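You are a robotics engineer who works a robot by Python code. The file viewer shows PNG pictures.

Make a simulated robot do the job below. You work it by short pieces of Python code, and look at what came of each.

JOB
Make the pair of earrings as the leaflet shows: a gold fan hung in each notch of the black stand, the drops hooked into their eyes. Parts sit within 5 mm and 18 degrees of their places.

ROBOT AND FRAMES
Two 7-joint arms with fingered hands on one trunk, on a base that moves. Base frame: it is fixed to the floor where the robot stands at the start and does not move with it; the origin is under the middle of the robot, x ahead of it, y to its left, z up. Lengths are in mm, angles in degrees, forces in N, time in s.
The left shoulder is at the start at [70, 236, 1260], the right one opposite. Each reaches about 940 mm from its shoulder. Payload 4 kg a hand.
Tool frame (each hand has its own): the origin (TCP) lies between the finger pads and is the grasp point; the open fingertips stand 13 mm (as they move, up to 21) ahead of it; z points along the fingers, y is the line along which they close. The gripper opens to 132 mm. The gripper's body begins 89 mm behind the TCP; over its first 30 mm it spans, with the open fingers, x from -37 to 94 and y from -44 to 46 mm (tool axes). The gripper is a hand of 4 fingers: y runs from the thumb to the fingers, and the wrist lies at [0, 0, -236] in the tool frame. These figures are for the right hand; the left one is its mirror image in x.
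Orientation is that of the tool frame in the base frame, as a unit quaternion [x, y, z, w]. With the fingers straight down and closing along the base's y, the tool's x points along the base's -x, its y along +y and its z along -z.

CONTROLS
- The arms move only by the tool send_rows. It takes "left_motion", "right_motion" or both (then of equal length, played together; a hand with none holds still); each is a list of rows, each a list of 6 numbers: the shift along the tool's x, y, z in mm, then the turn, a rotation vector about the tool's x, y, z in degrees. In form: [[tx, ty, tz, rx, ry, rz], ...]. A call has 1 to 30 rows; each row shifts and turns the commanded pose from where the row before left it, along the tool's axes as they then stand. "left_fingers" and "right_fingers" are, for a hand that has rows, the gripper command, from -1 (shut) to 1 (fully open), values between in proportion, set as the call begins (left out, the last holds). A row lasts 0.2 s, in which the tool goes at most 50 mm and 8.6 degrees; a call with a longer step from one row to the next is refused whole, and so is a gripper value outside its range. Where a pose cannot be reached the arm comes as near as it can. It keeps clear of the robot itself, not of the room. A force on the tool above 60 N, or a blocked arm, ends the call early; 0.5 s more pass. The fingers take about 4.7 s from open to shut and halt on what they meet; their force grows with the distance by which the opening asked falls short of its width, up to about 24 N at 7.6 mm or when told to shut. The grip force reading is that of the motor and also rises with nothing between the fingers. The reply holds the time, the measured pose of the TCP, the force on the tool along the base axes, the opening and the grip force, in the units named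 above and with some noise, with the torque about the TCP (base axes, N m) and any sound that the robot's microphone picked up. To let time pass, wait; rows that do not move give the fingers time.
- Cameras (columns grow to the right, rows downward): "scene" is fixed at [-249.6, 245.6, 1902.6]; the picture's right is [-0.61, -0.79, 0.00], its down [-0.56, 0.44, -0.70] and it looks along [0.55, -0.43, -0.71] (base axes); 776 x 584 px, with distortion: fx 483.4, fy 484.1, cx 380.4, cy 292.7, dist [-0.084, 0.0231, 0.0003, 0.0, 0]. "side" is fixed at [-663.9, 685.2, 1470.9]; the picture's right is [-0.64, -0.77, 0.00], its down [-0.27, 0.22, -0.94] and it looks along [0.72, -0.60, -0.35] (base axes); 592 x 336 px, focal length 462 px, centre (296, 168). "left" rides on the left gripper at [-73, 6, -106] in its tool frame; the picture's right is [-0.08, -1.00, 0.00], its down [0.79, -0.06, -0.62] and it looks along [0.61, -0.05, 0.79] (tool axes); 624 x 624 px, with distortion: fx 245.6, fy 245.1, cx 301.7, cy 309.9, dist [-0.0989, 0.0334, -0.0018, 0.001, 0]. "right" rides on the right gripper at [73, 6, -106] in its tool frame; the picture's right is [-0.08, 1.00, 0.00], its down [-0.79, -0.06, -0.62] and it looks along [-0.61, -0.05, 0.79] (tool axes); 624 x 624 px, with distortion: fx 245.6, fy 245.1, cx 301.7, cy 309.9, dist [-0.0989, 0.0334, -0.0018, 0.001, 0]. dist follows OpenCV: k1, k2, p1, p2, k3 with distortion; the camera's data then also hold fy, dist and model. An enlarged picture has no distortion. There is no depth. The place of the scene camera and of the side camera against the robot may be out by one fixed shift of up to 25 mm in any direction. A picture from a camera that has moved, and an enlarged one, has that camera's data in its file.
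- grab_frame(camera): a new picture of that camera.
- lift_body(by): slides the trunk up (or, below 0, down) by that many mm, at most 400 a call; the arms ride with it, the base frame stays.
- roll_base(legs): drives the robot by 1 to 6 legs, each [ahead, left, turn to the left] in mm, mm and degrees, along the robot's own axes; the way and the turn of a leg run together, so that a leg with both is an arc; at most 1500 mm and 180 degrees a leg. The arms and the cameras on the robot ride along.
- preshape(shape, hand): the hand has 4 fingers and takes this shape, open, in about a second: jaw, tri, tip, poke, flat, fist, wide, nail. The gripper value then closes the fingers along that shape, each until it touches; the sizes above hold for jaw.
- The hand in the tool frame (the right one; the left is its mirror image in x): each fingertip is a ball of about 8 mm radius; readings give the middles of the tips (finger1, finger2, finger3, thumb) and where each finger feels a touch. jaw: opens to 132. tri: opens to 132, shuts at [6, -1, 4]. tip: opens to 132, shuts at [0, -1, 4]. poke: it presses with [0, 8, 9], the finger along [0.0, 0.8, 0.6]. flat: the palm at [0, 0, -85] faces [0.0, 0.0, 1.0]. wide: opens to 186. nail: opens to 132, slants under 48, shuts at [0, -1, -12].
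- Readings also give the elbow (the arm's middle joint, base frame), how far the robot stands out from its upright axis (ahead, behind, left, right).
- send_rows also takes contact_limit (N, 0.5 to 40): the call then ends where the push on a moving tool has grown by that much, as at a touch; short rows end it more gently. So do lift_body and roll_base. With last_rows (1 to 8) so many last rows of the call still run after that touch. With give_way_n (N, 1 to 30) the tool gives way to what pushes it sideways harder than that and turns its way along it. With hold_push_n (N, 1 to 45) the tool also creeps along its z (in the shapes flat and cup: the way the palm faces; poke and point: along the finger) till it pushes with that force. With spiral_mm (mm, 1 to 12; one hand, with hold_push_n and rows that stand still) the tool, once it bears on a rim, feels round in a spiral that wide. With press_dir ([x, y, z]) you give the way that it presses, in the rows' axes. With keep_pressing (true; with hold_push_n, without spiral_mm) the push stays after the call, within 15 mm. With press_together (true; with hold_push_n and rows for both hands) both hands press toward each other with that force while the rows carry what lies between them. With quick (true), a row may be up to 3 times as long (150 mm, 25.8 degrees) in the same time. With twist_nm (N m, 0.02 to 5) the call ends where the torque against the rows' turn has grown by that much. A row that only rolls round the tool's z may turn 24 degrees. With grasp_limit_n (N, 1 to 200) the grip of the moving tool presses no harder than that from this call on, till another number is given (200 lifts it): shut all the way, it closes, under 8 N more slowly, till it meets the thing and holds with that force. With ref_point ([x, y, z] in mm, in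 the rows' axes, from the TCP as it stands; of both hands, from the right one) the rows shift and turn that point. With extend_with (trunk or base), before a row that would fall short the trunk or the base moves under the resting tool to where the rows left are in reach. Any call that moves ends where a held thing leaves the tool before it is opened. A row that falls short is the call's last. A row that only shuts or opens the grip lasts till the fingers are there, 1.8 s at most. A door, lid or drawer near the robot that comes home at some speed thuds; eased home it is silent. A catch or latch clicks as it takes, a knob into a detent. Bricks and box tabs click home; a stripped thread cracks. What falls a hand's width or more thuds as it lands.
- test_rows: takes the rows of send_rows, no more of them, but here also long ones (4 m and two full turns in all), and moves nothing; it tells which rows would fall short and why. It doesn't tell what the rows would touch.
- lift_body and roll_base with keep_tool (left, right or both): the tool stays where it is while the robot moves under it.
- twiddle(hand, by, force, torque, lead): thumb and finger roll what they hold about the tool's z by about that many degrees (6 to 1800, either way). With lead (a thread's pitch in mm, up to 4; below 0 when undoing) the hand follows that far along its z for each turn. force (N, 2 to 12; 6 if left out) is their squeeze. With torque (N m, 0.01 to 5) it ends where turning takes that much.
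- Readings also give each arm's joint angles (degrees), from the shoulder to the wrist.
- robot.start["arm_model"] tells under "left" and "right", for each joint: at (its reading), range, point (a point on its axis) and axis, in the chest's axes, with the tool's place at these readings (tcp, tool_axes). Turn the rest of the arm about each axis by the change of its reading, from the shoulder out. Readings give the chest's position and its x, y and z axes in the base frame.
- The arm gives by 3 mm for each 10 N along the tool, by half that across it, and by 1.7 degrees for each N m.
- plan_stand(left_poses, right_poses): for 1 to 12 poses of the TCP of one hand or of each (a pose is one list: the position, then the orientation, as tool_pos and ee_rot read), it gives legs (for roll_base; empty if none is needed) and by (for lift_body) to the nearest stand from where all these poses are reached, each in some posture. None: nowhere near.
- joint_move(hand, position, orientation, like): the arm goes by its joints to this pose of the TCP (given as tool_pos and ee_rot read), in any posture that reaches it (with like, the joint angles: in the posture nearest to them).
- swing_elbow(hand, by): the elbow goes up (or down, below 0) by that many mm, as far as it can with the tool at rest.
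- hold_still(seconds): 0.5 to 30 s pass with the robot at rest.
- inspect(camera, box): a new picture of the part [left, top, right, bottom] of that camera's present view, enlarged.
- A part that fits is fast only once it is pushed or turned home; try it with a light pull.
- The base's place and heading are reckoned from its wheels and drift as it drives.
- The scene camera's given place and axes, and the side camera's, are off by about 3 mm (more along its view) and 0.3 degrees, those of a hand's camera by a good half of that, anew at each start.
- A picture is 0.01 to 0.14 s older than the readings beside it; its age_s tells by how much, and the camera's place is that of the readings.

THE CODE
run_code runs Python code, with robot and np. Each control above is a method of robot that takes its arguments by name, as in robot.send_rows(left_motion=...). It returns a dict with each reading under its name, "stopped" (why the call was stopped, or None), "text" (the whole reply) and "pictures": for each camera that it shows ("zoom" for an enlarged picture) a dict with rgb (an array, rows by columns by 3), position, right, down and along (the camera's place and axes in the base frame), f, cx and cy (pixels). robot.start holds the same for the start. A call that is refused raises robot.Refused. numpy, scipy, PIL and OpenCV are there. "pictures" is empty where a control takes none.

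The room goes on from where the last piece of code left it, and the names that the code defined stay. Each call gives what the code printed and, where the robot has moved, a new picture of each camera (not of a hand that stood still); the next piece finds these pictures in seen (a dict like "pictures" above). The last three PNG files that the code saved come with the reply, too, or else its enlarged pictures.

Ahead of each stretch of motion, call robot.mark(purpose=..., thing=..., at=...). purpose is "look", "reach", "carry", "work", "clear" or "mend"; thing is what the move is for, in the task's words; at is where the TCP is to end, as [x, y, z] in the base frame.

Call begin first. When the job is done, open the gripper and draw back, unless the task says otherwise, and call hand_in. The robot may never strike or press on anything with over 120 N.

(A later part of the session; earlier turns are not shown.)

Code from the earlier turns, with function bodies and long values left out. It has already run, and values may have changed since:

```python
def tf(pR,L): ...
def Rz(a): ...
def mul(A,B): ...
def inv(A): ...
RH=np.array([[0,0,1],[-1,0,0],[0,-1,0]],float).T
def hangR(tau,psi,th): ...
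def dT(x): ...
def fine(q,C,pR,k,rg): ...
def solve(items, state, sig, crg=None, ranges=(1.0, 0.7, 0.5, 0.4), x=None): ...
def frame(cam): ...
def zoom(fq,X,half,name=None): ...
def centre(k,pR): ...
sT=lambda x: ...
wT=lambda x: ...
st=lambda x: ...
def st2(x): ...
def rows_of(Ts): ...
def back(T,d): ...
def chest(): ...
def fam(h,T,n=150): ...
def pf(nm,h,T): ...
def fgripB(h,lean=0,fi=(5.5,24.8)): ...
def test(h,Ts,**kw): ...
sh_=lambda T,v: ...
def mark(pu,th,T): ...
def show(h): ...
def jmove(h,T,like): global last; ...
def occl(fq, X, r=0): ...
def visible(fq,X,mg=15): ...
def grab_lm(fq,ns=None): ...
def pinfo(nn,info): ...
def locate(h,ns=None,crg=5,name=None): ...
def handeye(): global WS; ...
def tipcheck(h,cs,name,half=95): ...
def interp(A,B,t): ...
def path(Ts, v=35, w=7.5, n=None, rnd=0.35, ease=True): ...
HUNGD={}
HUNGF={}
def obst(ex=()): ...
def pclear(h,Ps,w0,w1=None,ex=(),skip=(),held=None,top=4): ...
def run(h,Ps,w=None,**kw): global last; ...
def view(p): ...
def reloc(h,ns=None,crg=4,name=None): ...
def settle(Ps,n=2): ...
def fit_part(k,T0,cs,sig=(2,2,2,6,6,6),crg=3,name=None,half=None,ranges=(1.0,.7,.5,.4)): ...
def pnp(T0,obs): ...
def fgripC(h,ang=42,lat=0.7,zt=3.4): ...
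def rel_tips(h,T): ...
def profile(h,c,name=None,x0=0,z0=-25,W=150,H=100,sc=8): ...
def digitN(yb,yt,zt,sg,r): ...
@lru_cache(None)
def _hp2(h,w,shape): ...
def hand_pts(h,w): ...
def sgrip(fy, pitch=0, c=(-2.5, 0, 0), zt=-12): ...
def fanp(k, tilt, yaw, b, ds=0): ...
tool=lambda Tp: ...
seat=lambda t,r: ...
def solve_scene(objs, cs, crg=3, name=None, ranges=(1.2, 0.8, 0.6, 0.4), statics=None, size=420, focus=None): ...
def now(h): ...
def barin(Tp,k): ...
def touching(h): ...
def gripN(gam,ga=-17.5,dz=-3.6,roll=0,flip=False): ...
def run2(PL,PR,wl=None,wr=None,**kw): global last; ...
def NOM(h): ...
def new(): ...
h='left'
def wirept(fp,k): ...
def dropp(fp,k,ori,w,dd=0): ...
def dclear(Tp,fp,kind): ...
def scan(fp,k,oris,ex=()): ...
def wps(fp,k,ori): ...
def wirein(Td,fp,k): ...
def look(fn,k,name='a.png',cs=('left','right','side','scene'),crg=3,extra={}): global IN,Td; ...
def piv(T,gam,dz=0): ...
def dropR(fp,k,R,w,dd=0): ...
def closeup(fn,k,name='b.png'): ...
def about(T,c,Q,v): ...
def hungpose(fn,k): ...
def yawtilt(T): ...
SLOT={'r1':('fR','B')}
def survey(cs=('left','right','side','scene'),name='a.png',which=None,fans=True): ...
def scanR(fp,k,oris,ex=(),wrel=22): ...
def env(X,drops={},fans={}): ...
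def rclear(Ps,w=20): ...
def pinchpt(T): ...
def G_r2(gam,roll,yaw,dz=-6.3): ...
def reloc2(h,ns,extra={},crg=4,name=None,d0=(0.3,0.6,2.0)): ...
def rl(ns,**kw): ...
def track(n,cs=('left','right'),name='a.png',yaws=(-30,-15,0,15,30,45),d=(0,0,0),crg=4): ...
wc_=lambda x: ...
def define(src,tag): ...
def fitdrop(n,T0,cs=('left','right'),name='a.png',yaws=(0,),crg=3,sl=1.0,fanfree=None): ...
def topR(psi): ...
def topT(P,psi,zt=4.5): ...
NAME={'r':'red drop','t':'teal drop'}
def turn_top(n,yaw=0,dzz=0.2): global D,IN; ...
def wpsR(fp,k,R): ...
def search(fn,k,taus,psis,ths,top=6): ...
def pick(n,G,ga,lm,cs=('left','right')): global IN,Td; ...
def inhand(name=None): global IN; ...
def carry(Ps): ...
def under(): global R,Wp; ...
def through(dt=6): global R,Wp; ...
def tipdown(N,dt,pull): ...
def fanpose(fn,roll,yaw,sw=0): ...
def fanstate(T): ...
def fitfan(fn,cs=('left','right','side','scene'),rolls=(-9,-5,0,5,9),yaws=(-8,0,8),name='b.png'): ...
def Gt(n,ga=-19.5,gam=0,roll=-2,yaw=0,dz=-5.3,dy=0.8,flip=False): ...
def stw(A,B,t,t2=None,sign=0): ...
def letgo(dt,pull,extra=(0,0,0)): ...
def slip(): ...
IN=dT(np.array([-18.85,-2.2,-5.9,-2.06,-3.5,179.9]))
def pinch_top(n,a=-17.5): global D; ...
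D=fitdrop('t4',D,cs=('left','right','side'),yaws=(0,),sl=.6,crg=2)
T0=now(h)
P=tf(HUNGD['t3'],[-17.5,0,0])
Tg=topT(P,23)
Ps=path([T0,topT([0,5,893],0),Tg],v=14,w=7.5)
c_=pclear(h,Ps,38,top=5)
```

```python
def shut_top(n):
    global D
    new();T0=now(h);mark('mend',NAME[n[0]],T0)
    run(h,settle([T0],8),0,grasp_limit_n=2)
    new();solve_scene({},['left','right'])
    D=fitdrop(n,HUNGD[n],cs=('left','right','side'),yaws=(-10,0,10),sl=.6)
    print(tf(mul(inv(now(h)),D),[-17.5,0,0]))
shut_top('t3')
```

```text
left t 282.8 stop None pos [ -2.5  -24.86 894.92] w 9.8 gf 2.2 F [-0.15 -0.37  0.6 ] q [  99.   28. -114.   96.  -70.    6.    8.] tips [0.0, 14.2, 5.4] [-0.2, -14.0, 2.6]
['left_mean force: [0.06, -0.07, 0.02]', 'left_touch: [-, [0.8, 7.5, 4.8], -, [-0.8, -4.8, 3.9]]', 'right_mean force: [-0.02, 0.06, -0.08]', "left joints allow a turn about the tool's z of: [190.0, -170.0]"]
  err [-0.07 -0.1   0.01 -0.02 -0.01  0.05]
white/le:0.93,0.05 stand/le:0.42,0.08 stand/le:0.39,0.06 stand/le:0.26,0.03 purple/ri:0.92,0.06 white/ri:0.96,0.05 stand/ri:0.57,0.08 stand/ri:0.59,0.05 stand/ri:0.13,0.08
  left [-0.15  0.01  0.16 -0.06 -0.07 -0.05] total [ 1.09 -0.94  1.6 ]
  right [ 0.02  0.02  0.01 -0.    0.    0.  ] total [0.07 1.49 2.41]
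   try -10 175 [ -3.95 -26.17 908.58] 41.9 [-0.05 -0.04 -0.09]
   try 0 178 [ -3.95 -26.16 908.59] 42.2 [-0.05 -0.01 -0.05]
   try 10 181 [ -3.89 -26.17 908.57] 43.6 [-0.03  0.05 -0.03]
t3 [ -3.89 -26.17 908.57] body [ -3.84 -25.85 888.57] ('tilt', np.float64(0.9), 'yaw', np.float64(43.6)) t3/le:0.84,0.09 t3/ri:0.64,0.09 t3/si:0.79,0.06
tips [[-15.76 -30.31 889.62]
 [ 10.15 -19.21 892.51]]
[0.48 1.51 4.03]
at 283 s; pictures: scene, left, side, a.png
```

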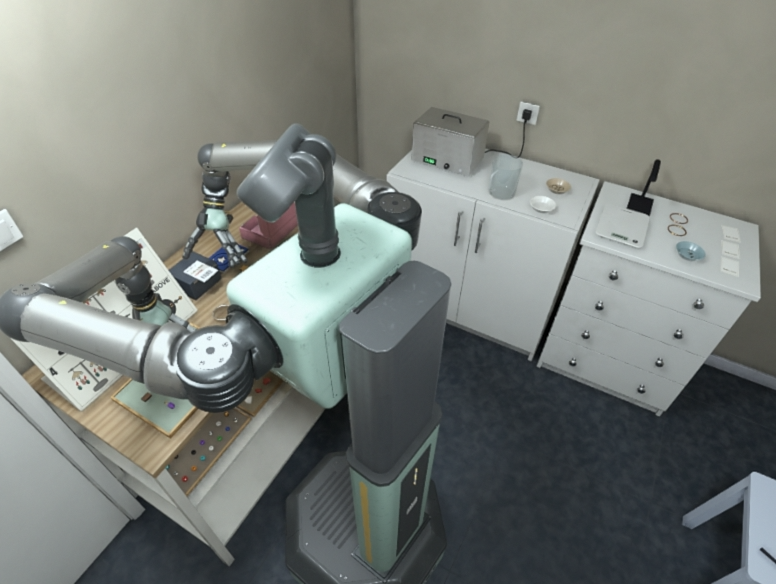

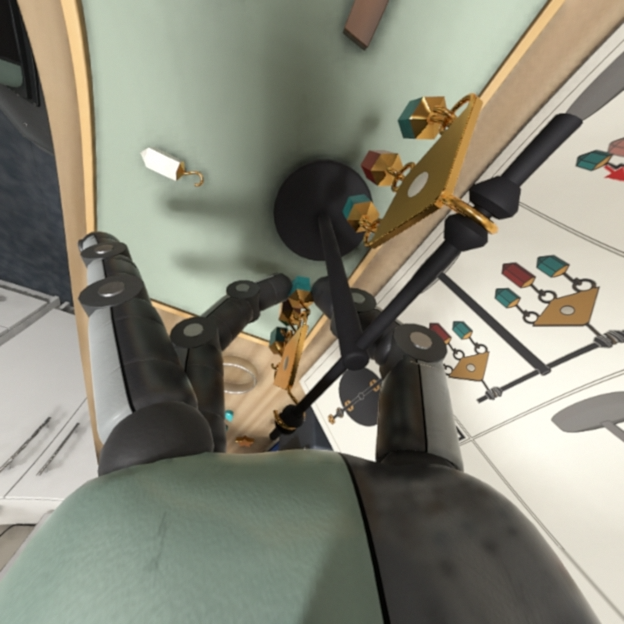

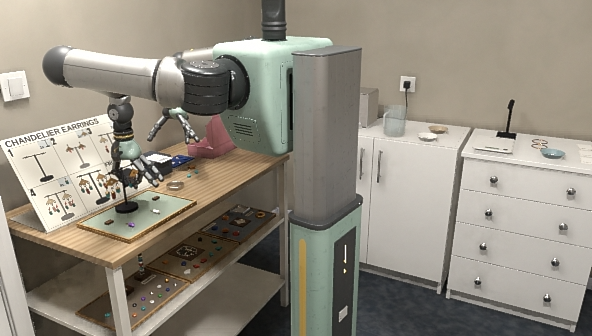

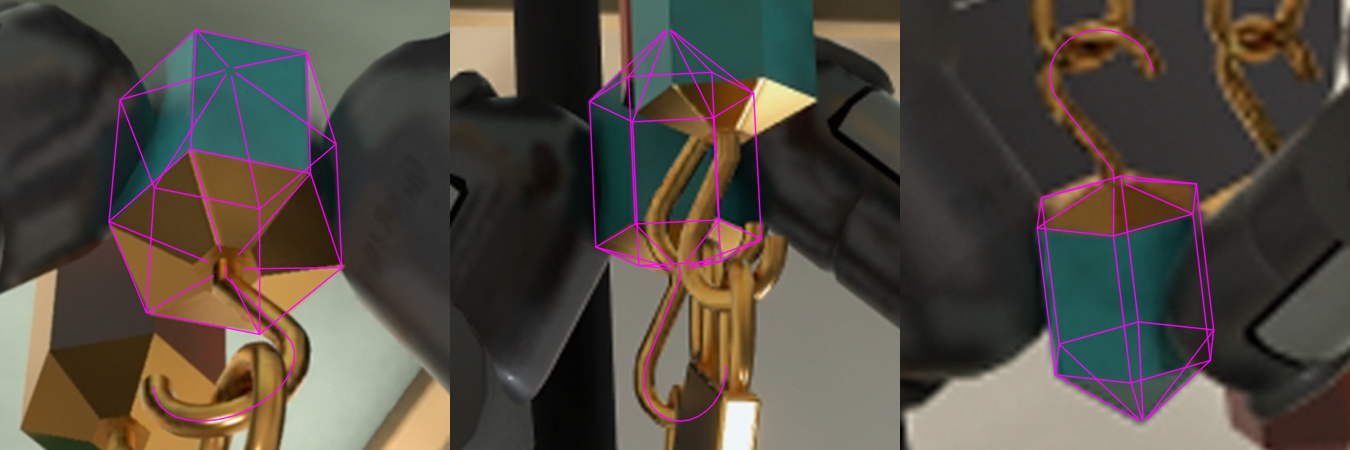

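```python
def turn_top(n,yaw=0,d=(0,0,0.7)):
    global D,IN
    new();IN=mul(inv(now(h)),D);P=hungpose(*SLOT[n]);Dg=(P[0]+d,Rz(yaw)@RH)
    Ps=[tool(T) for T in path([D,Dg],w=6,v=2)];c_=pclear(h,Ps,9,ex=(n,),top=3);print(len(Ps),Dg[0],c_);assert c_[0][0]>-0.5
    mark('mend',NAME[n[0]],Ps[-1]);run(h,settle(Ps,1),grasp_limit_n=2)
    new();solve_scene({},['left','right'])
    D=fitdrop(n,mul(now(h),IN),cs=('left','right'),yaws=(0,),sl=.6,crg=2)
turn_top('t3',0,(0.6,-0.5,0.7))
```

```text
11 [ -0.53 -25.63 908.76] [(3.9, 'thumb', 'r1', 10), (5.5, 'finger', 'r1', 0), (9.9, 'thumb', 'post', 0)]
left t 285.1 stop None pos [  2.73 -25.45 895.62] w 9.8 gf 2.4 F [0.22 0.78 1.1 ] q [ 104.   26. -121.   95.  -64.   11.  -34.] tips [0.0, 14.2, 5.4] [-0.2, -14.0, 2.6]
['left_touch: [-, [1.6, 6.4, 5.5], -, [-1.0, -4.9, 3.3]]', "left joints allow a turn about the tool's z of: [150.0, -210.0]"]
  err [-0.77 -1.44 -0.38 -0.33 -0.22 -0.13]
purple/le:0.99,0.06 white/le:0.95,0.05 stand/le:0.32,0.05 stand/le:0.41,0.04 stand/le:0.40,0.08 purple/ri:0.90,0.06 white/ri:0.95,0.06 stand/ri:0.53,0.07 stand/ri:0.59,0.06 stand/ri:0.11,0.08
  left [-1.7   0.54 -0.16  0.03  0.14  0.4 ] total [-0.55 -0.6   2.95]
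  right [-0.02 -0.11  0.05  0.01  0.01 -0.  ] total [0.04 1.37 2.41]
   try 0 82 [ -0.83 -25.34 908.82] 3.2 [-0.29 -0.08  0.02]
t3 [ -0.83 -25.34 908.82] body [ -0.68 -25.19 888.82] ('tilt', np.float64(0.6), 'yaw', np.float64(3.2)) t3/le:0.66,0.08 t3/ri:0.63,0.13
tips [[-12.51 -20.09 890.26]
 [ 14.05 -29.66 892.67]]
at 285 s; pictures: scene, left, side, a.png
```

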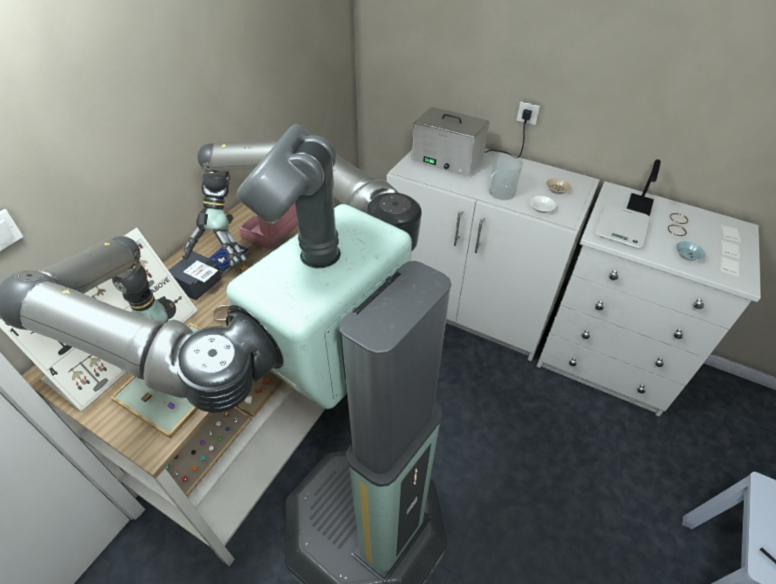

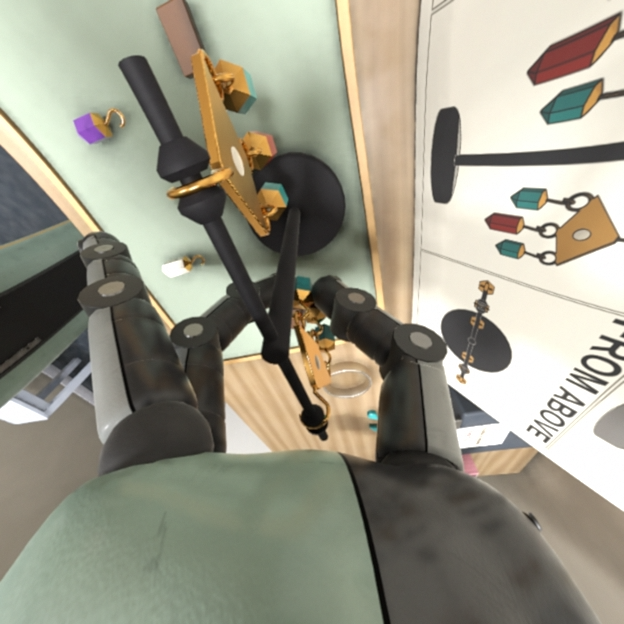

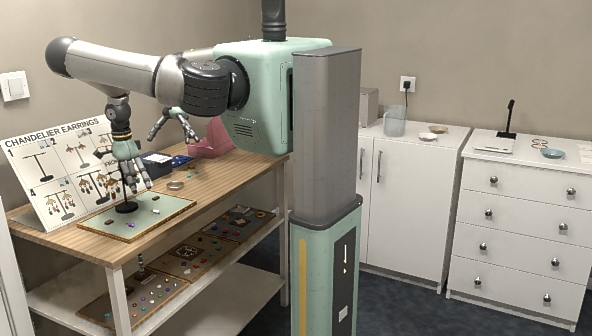

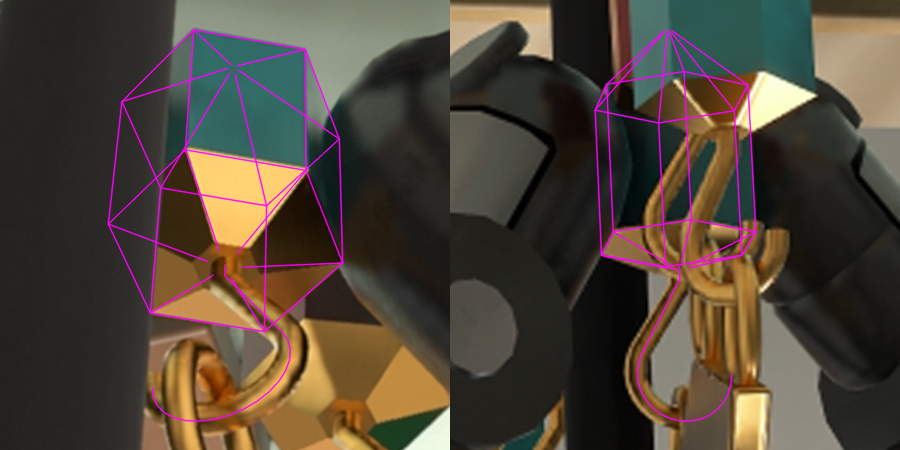

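```python
new();T0=now(h);mark('clear','teal drop',T0)
run(h,[T0]*3,39);HUNGD['t3']=D
new();T0=now(h);P=tf(HUNGD['t2'],[-17.5,0,0]);Tg=mul(topT(P,26),dT([0,-1.5,0,0,0,0]))
Ps=path([T0,topT([0,-40,892],0),Tg],v=12,w=7.5)
c_=pclear(h,Ps,38,top=5);print(len(Ps),c_,test(h,Ps[1:]),rclear(Ps));assert c_[0][0]>6
mark('mend','teal drop',Tg)
run(h,settle(Ps,2))
```

```text
left t 286.9 stop None pos [  1.18 -25.05 895.62] w 38.4 gf 0.0 F [0.04 0.85 0.6 ] q [ 104.   26. -121.   95.  -64.   11.  -34.] tips [-0.2, 27.2, 5.4] [0.7, -29.2, 3.1]
['left_mean force: [-0.03, 0.09, 0.06]', 'right_mean force: [0.05, 0.23, 0.08]', "left joints allow a turn about the tool's z of: [150.0, -210.0]"]
  err [ 0.16 -0.05 -0.18  0.02 -0.02 -0.09]
9 [(8.6, 'finger', 't3', 1), (10.1, 'finger', 't2', 7), (10.9, 'thumb', 'r1', 4), (11.5, 'thumb', 't2', 8), (12.1, 'finger', 'r1', 4)] every row is in reach 159.0
left t 289.0 stop None pos [  1.08 -62.24 894.2 ] w 38.4 gf 0.0 F [-0.26 -0.11 -0.3 ] q [  99.   22. -114.   92.  -70.    7.   13.] tips [-0.2, 27.2, 5.4] [0.7, -29.2, 3.1]
['left_mean force: [0.21, 0.06, -0.03]', 'right_mean force: [-0.37, -0.22, 0.25]', "left joints allow a turn about the tool's z of: [200.0, -160.0]"]
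  err [-1.66  0.61  1.63  0.19  0.04  0.23]
at 289 s; pictures: scene, left, side
```

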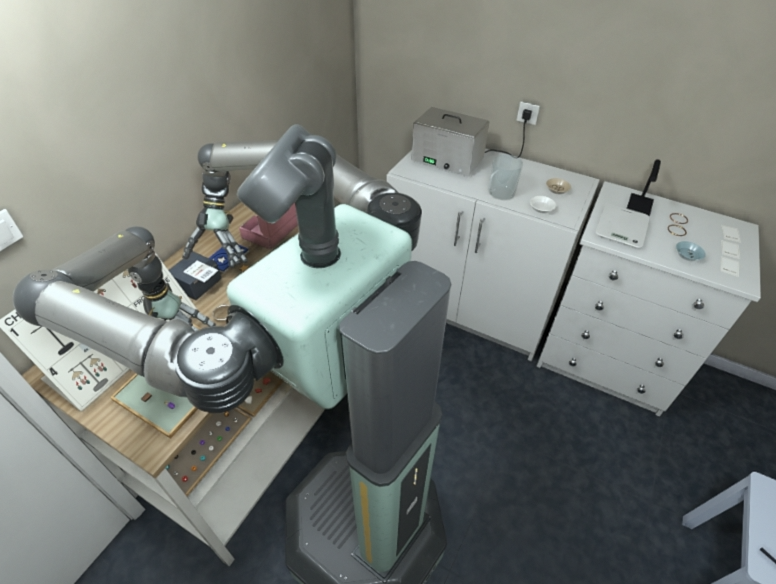

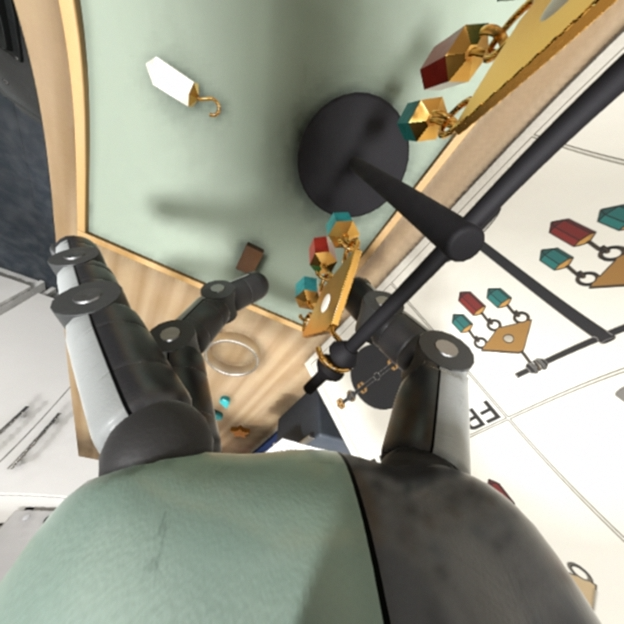

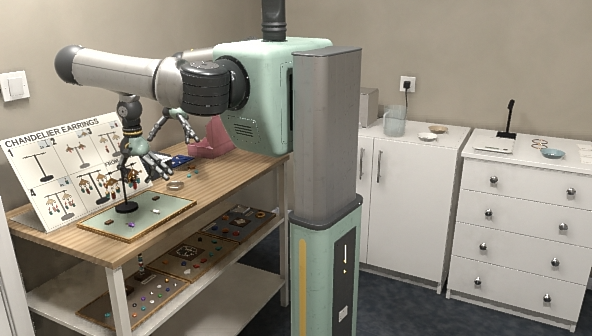

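```python
survey(cs=('left','right','side'),which=['t3','r1','t2'])
print(tf(mul(inv(now(h)),HUNGD['t2']),[-17.5,0,0]))
```

```text
white/le:0.98,0.05 stand/le:0.40,0.05 stand/le:0.16,0.03 purple/ri:0.87,0.06 white/ri:0.96,0.06 stand/ri:0.58,0.08 stand/ri:0.61,0.08 stand/ri:0.17,0.08 stand/si:0.72,0.05 stand/si:0.64,0.05 stand/si:0.19,0.05 fR/le:0.77,0.08 fL/ri:0.81,0.05 fR/ri:0.86,0.08 fL/si:0.86,0.05 fR/si:0.86,0.06
  left [ 0.01 -1.83  0.88  0.07 -0.03 -0.17] total [-0.03 -1.45  1.91]
  right [-0.03 -0.11 -0.05  0.   -0.   -0.01] total [-0.01  1.26  2.48]
  fL [ 0.02  0.57  0.07 -0.05  0.13 -0.92]
  fR [ 0.02  0.22 -0.13  1.18 -0.23 -0.59]
fL ('bar at u,n', array([28.73,  0.01]), 'ds', np.float64(-0.19), 'yaw', np.float64(-0.8)) [-0.   -0.05 -0.41 -0.79 -0.21 -0.09]
fR ('bar at u,n', array([28.81,  0.04]), 'ds', np.float64(-0.22), 'yaw', np.float64(6.0)) [-0.01 -0.05 -0.67  5.99 -0.18 -0.12]
t3 [ -1.46 -25.12 908.68] ('tilt', np.float64(0.6), 'yaw', np.float64(2.1)) t3/le:0.93,0.06 t3/ri:0.78,0.06 t3/si:0.92,0.05
r1 [  0.78 -44.53 901.59] ('tilt', np.float64(0.5), 'yaw', np.float64(8.6)) r1/le:0.90,0.05 r1/ri:0.75,0.06 r1/si:0.80,0.03
t2 [  2.91 -63.93 908.66] ('tilt', np.float64(1.4), 'yaw', np.float64(46.9)) t2/le:0.74,0.06 t2/ri:0.97,0.06 t2/si:0.92,0.05
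[ 0.43 -2.13  3.84]
at 289 s; pictures: a.png
```

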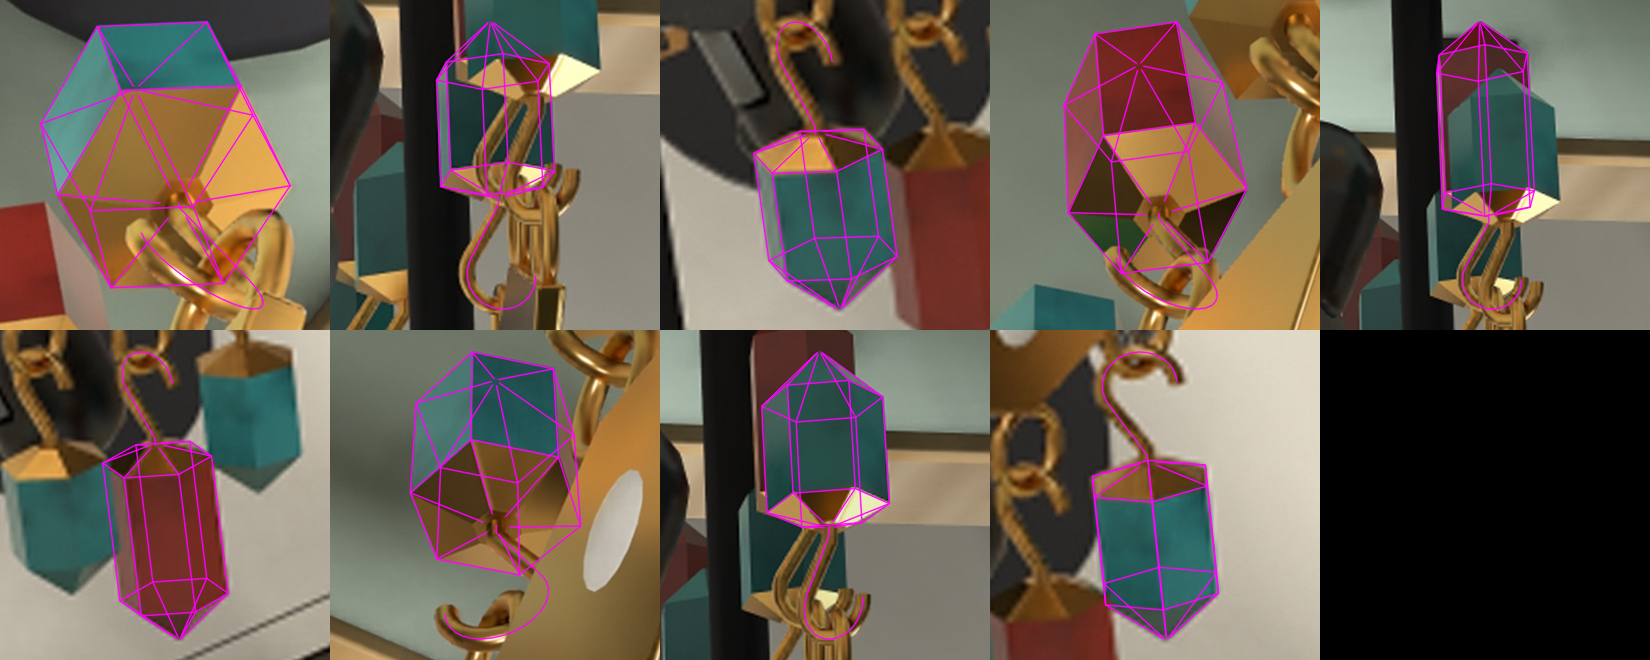

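```python
shut_top('t2')
fitfan('fR',cs=('left','right','side'),rolls=(0,-2),yaws=(2,5),name=None)
```

```text
left t 292.0 stop None pos [  0.87 -64.04 895.12] w 10.4 gf 2.2 F [ 0.28 -0.12 -0.  ] q [  99.   22. -114.   92.  -70.    7.   13.] tips [1.0, 11.9, 4.9] [0.2, -17.0, 3.2]
['left_mean force: [-0.09, 0.03, 0.33]', 'left_touch: [-, [1.2, 3.5, 5.0], -, [-1.1, -8.0, 2.5]]', 'right_mean force: [0.11, 0.01, -0.07]', "left joints allow a turn about the tool's z of: [200.0, -160.0]"]
  err [-0.03  0.02 -0.12  0.01  0.01  0.09]
white/le:0.96,0.05 stand/le:0.40,0.03 stand/le:0.15,0.02 purple/ri:0.90,0.06 white/ri:0.97,0.06 stand/ri:0.55,0.08 stand/ri:0.58,0.08 stand/ri:0.12,0.09
  left [ 0.07  0.13  0.06 -0.03 -0.06 -0.06] total [-0.05 -1.31  2.03]
  right [ 0.04  0.02 -0.   -0.    0.01 -0.  ] total [-0.28  1.62  1.57]
   try -10 179 [  2.67 -63.   908.98] 49.3 [-0.06  0.01 -0.12]
   try 0 179 [  2.68 -63.01 908.97] 49.9 [-0.06 -0.01 -0.1 ]
   try 10 179 [  2.69 -63.02 908.97] 50.2 [-0.06 -0.04 -0.12]
t2 [  2.67 -63.   908.98] body [  3.09 -63.49 888.99] ('tilt', np.float64(1.8), 'yaw', np.float64(49.3)) t2/le:0.59,0.06 t2/ri:0.79,0.11 t2/si:0.81,0.07
tips [[ -9.47 -69.92 890.14]
 [ 16.27 -56.78 891.99]]
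[ 0.48 -2.13  3.74]
fR [  0.42 -44.59 924.85] ('yaw', np.float64(5.3), 'lean', np.float64(0.3), 'swing', np.float64(0.2)) fR/le:0.80,0.07 fR/ri:0.88,0.09 fR/si:0.85,0.06
at 292 s; pictures: scene, left, side, a.png
```

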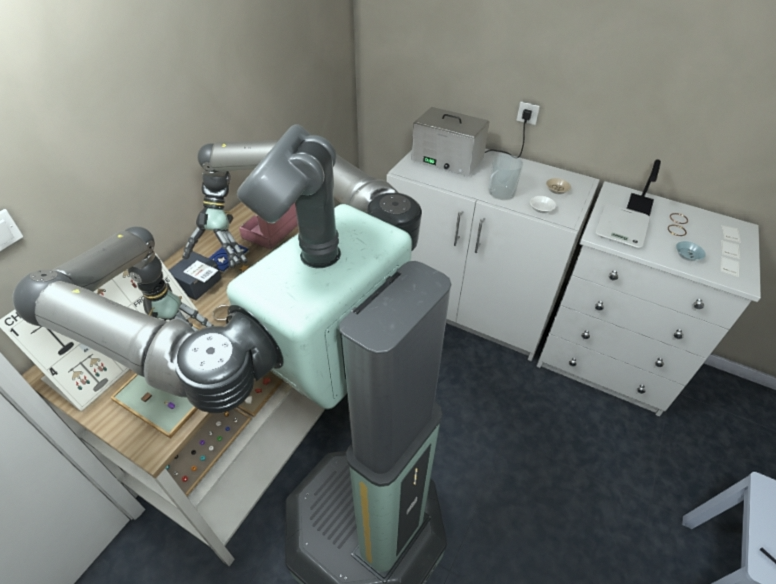

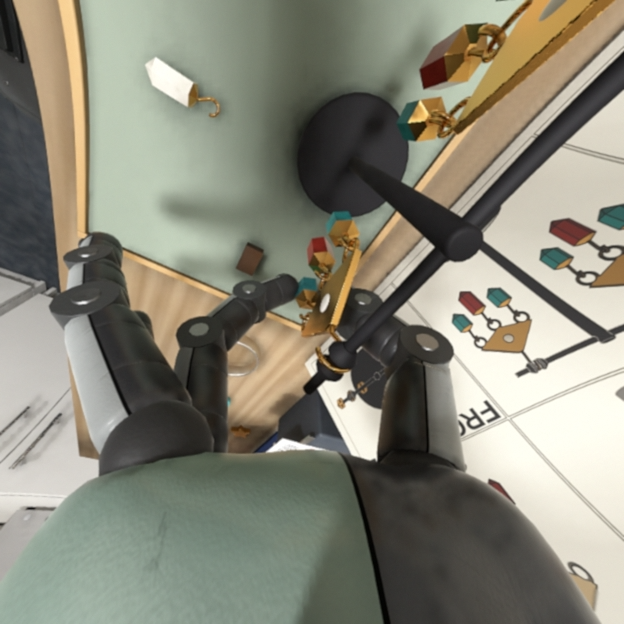

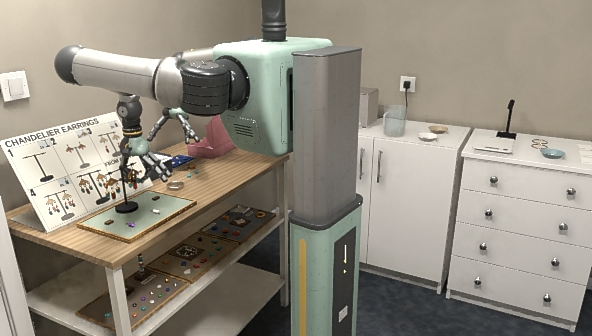

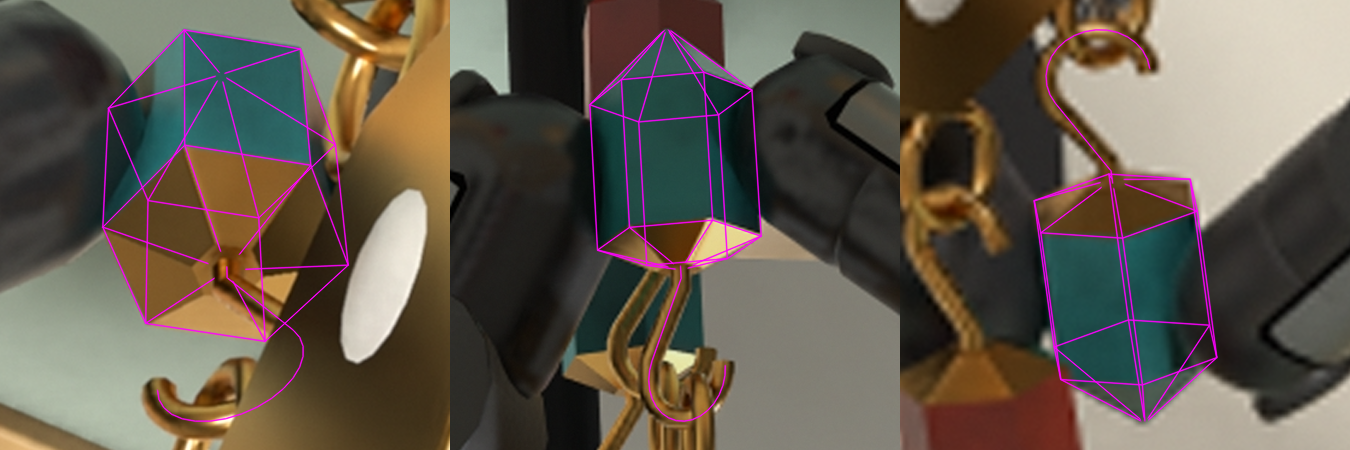

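```python
P=hungpose('fR','C')[0];turn_top('t2',0,np.array([-2.0,-64.8,908.9])-P)
fitfan('fR',cs=('left','right','side'),rolls=(0,),yaws=(0,3),name='b.png')
```

```text
11 [ -2.  -64.8 908.9] [(2.7, 'thumb', 'r1', 0), (5.4, 'finger', 'r1', 10), (7.9, 'thumb', 'fR', 10)]
left t 294.3 stop None pos [ -4.17 -64.99 895.22] w 10.4 gf 2.0 F [-0.48 -0.12  0.5 ] q [ 104.   19. -121.   94.  -64.   10.  -32.] tips [1.0, 11.9, 4.9] [0.2, -17.0, 3.2]
['left_touch: [-, [1.2, 3.9, 5.1], -, [-0.7, -7.5, 3.0]]', "left joints allow a turn about the tool's z of: [150.0, -210.0]"]
  err [ 1.42 -0.21 -0.11 -0.07  0.11 -0.18]
purple/le:0.98,0.03 white/le:0.99,0.05 stand/le:0.33,0.05 stand/le:0.16,0.03 purple/ri:0.91,0.06 white/ri:0.97,0.06 stand/ri:0.33,0.08 stand/ri:0.35,0.07 stand/ri:0.08,0.06
  left [0.16 0.98 0.25 0.16 0.02 0.18] total [ 0.32 -0.5   3.19]
  right [ 0.14 -0.11  0.14  0.02 -0.02  0.03] total [-0.1   1.43  1.67]
   try 0 104 [ -1.95 -65.64 909.02] 1.9 [ 1.18  0.3  -0.52]
t2 [ -1.95 -65.64 909.02] body [ -2.07 -65.57 889.02] ('tilt', np.float64(0.4), 'yaw', np.float64(1.9)) t2/le:0.54,0.12 t2/ri:0.78,0.06
tips [[-13.91 -59.73 889.91]
 [ 12.9  -70.57 891.47]]
fR [ -0.43 -44.86 924.82] ('yaw', np.float64(4.2), 'lean', np.float64(-1.7), 'swing', np.float64(0.1)) fR/le:0.73,0.13 fR/ri:0.75,0.15 fR/si:0.59,0.09
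at 294 s; pictures: scene, left, side, a.png, b.png
```

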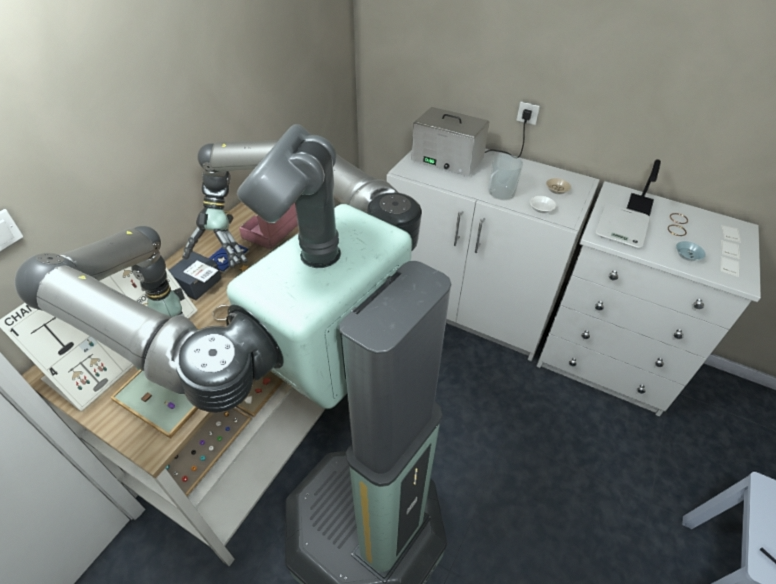

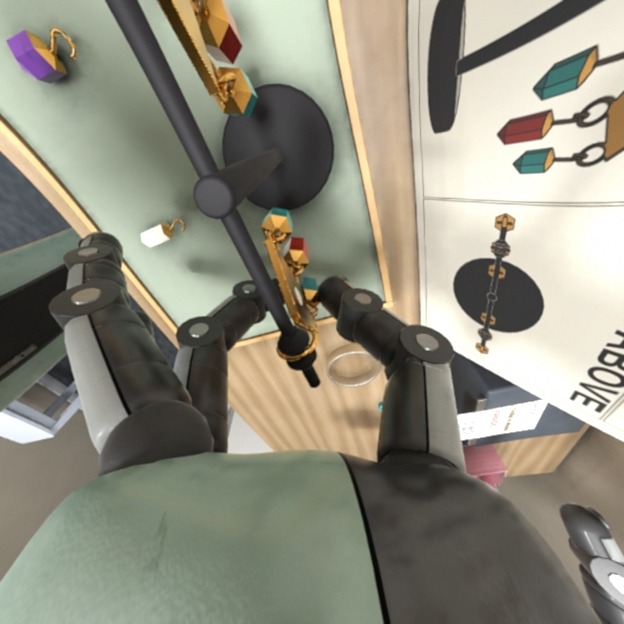

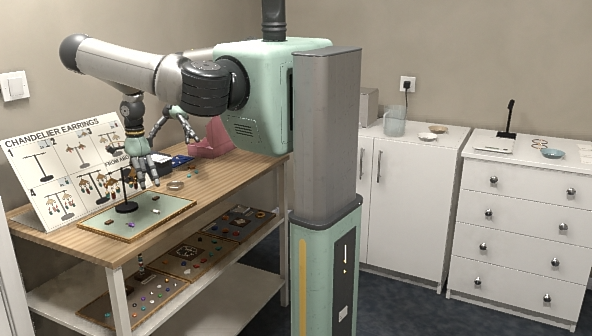

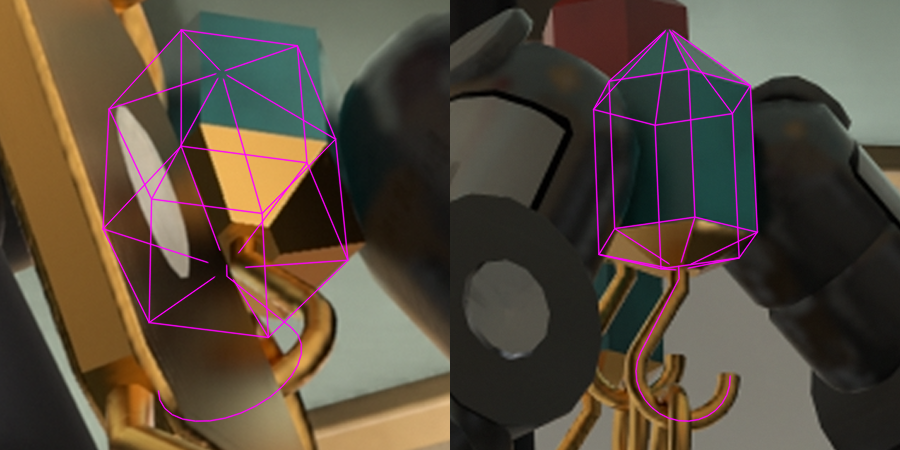

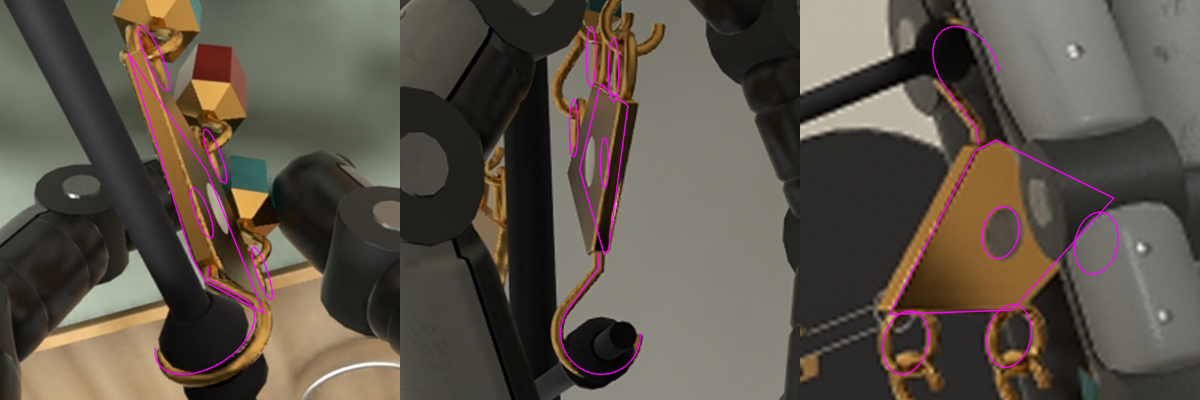

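```python
new();T0=now(h);T1=sh_(T0,[2,0.4,-0.2]);mark('clear','teal drop',T1)
run(h,[T0,T1,T1,T1],42)
```

```text
left t 295.4 stop None pos [ -2.01 -63.39 896.26] w 23.9 gf 0.0 F [-0.01 -0.54 -0.1 ] q [ 104.   19. -121.   93.  -64.   11.  -32.] tips [0.6, 18.3, 5.0] [0.2, -22.9, 4.0]
['left_mean force: [0.04, -0.25, 0.26]', 'right_mean force: [-0.13, 0.46, -0.23]', "left joints allow a turn about the tool's z of: [150.0, -210.0]"]
  err [-0.15  0.28 -1.17  0.03 -0.03 -0.13]
at 295 s; pictures: scene, left, side
```

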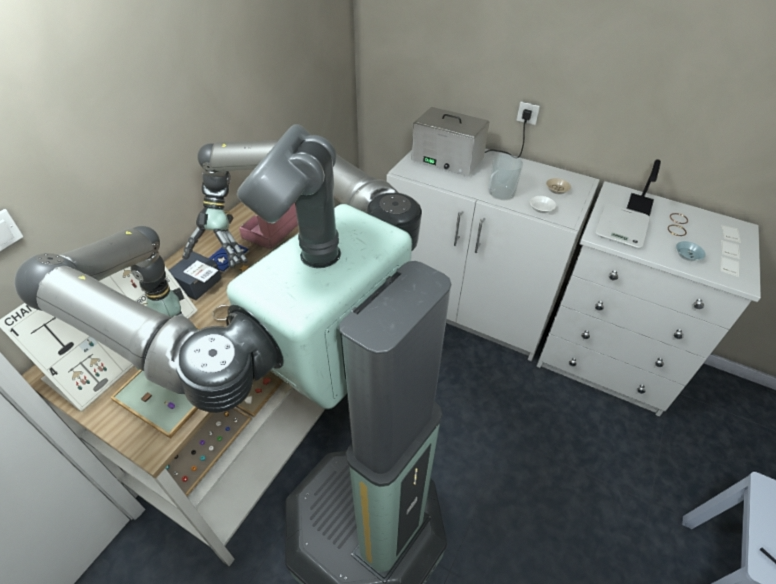

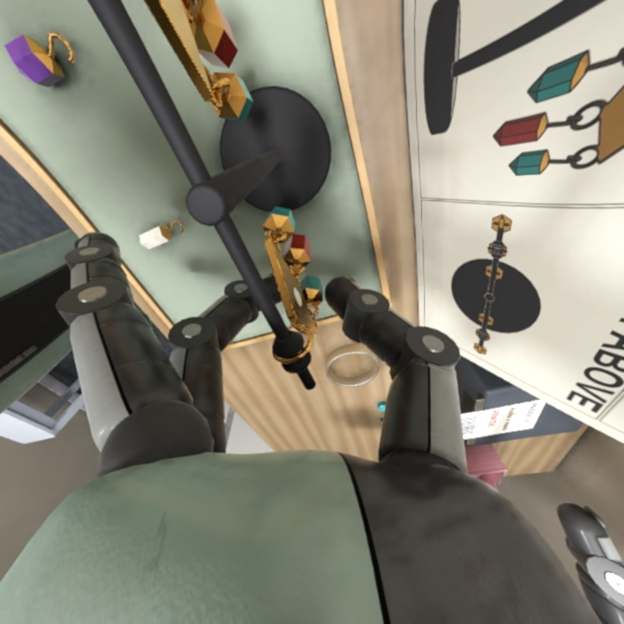

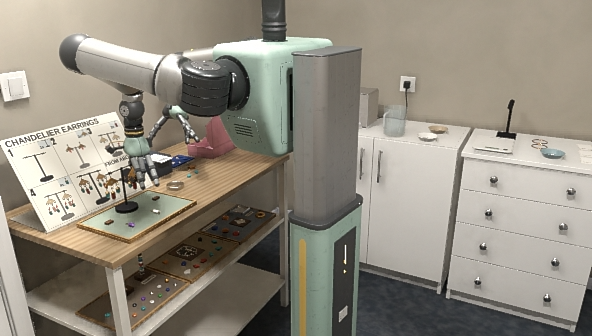

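```python
HUNGF['fR']=fanpose('fR',0,3)
survey(cs=('left','right','side'),which=['t1','r2','t4','t3','r1','t2'])
for n in HUNGF: print(n,fanstate(HUNGF[n]))
```

```text
purple/le:0.99,0.05 white/le:0.98,0.06 stand/le:0.33,0.06 stand/le:0.16,0.06 purple/ri:0.91,0.06 white/ri:0.97,0.06 stand/ri:0.37,0.08 stand/ri:0.41,0.08 stand/ri:0.13,0.1 stand/si:0.66,0.05 stand/si:0.59,0.05 stand/si:0.19,0.05 fR/le:0.79,0.08 fL/ri:0.61,0.06 fR/ri:0.88,0.06 fL/si:0.87,0.05 fR/si:0.58,0.07
  left [ 0.34 -0.1  -1.17 -0.11  0.04 -0.29] total [-0.32 -0.89  1.42]
  right [-0.11  0.21 -0.05 -0.   -0.    0.05] total [0.05 1.69 1.62]
  fL [-0.01 -0.07 -0.03  0.11  0.1  -0.06]
  fR [ 0.08 -0.3  -0.1   0.01  0.34  0.29]
fL ('bar at u,n', array([28.74,  0.09]), 'ds', np.float64(-0.29), 'yaw', np.float64(-0.7)) [-0.01 -0.11 -0.44 -0.68 -0.11 -0.14]
fR ('bar at u,n', array([28.72,  0.04]), 'ds', np.float64(0.06), 'yaw', np.float64(3.0)) [ 0.08  0.01 -0.42  3.01  0.33  0.3 ]
t1 [  0.49  64.55 908.6 ] ('tilt', np.float64(1.0), 'yaw', np.float64(-2.2)) t1/ri:0.51,0.09 t1/si:0.94,0.05
r2 [  0.27  44.71 901.63] ('tilt', np.float64(0.9), 'yaw', np.float64(-1.0)) r2/le:0.74,0.05 r2/ri:0.41,0.16 r2/si:0.98,0.05
t4 [  0.06  24.8  908.43] ('tilt', np.float64(0.5), 'yaw', np.float64(6.9)) t4/le:0.85,0.06 t4/ri:0.40,0.1 t4/si:0.96,0.05
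t3 [ -0.85 -24.82 908.55] ('tilt', np.float64(1.4), 'yaw', np.float64(-0.9)) t3/le:0.93,0.06 t3/ri:0.73,0.07 t3/si:0.87,0.05
r1 [  0.3  -44.74 901.54] ('tilt', np.float64(1.8), 'yaw', np.float64(5.8)) r1/le:0.84,0.05 r1/ri:0.73,0.05 r1/si:0.96,0.05
t2 [  0.44 -64.64 908.6 ] ('tilt', np.float64(3.4), 'yaw', np.float64(0.0)) t2/le:0.58,0.05 t2/ri:0.94,0.05
fL ('yaw', np.float64(-0.7), 'lean', np.float64(0.1), 'swing', np.float64(-0.1))
fR ('yaw', np.float64(3.0), 'lean', np.float64(-0.3), 'swing', np.float64(0.3))
at 296 s; pictures: a.png
```

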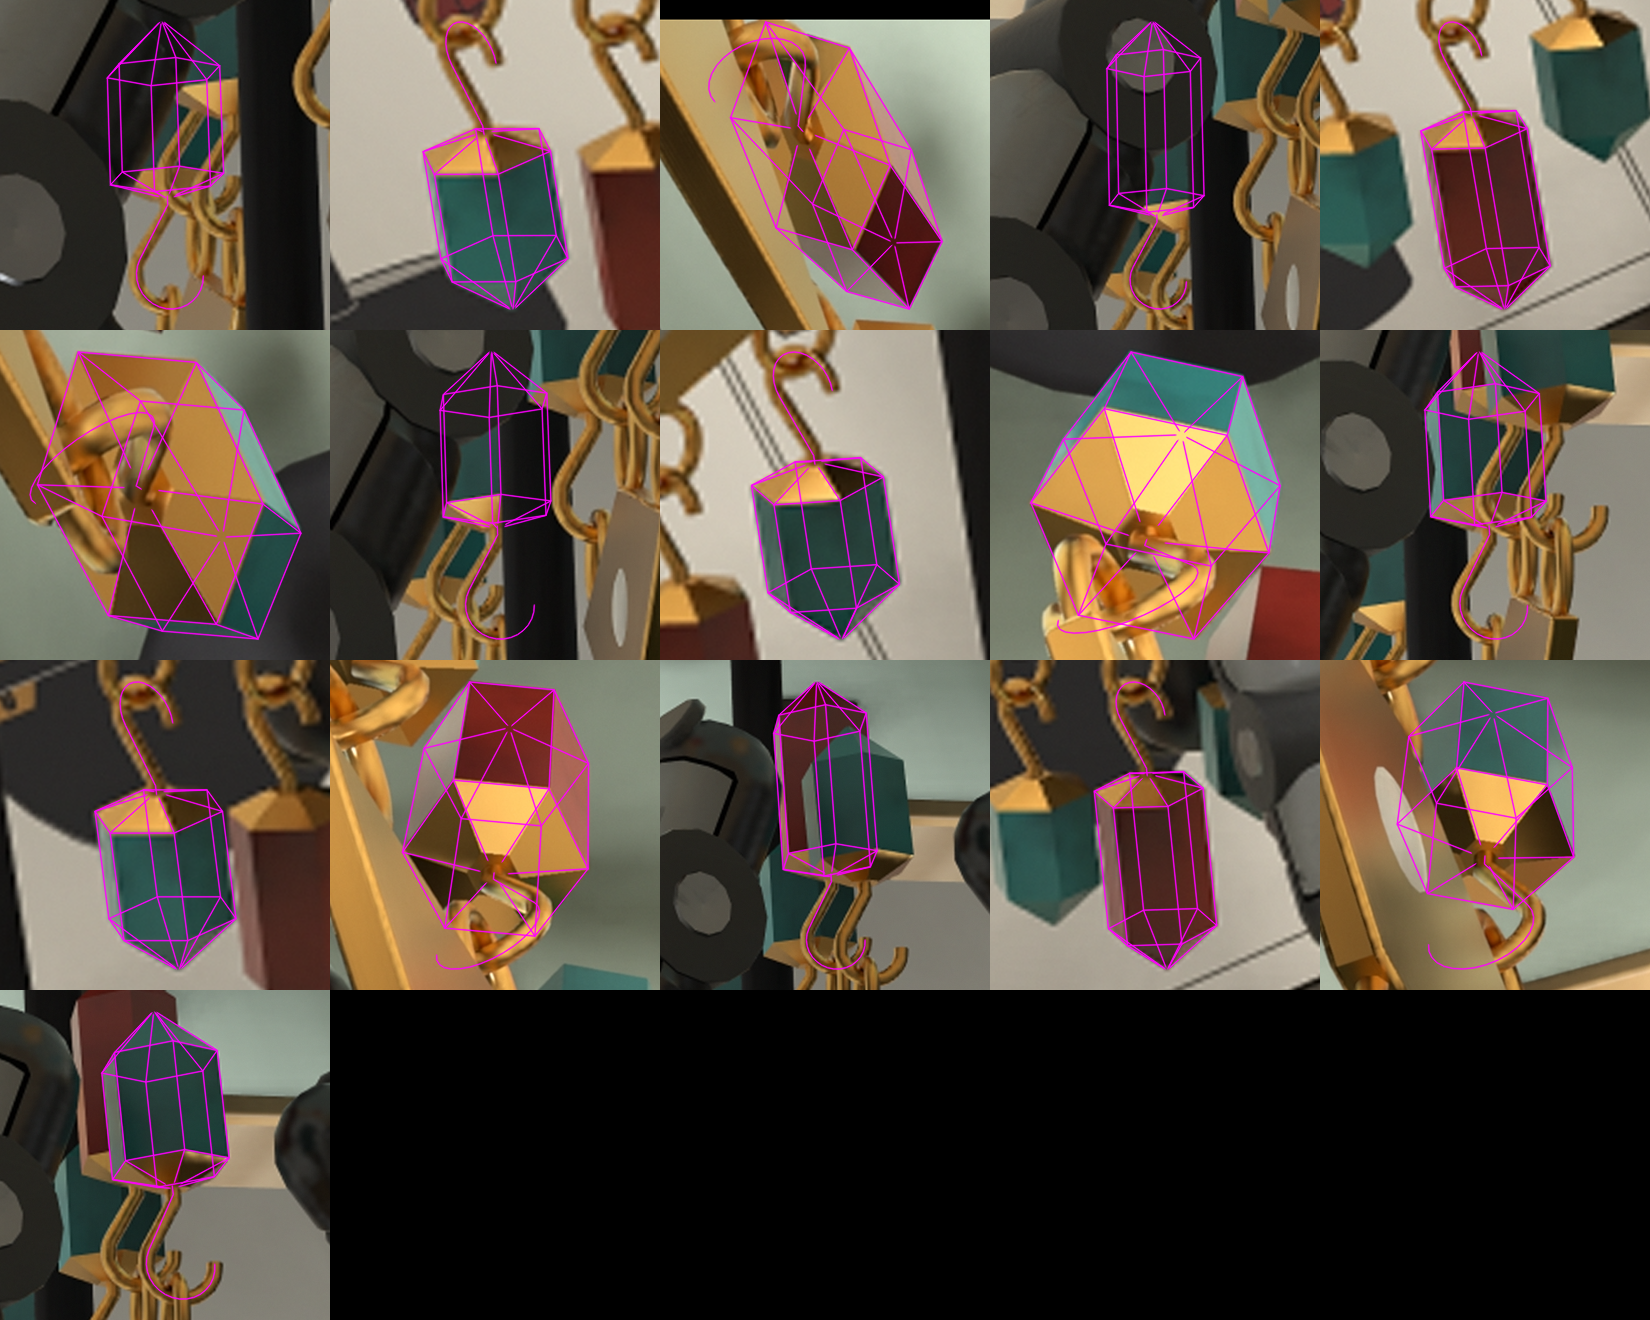

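```python
new();N=now(h)
A=(np.array([-1,-66,915.]),topR(-18));B=(np.array([-1,-66,1005.]),topR(-12));C=(np.array([-45,30,1085.]),hangR(0,-5,70))
Ps=[N]*2+path([N,A,B,C],v=20,w=5,rnd=.35);c_=pclear(h,Ps,24,132,top=6);t=test(h,Ps[1:]);print(len(Ps),c_,t,rclear(Ps,132))
assert c_[0][0]>2 and t.startswith('every')
mark('clear','earrings',C);run(h,settle(Ps,2),132)
```

```text
17 [(0.8, 'thumb', 't2', 0), (7.1, 'finger', 't2', 0), (7.6, 'finger', 'r1', 0), (15.0, 'thumb', 'fR', 0), (15.4, 'finger', 'fR', 0), (15.7, 'thumb', 'r1', 0)] every row is in reach 168.0
Traceback (most recent call last):
  File "code183", line 4, in <module>
    assert c_[0][0]>2 and t.startswith('every')
           ^^^^^^^^^^^^^^^^^^^^^^^^^^^^^^^^^^^^
AssertionError
at 296 s; pictures: scene, left, side
```

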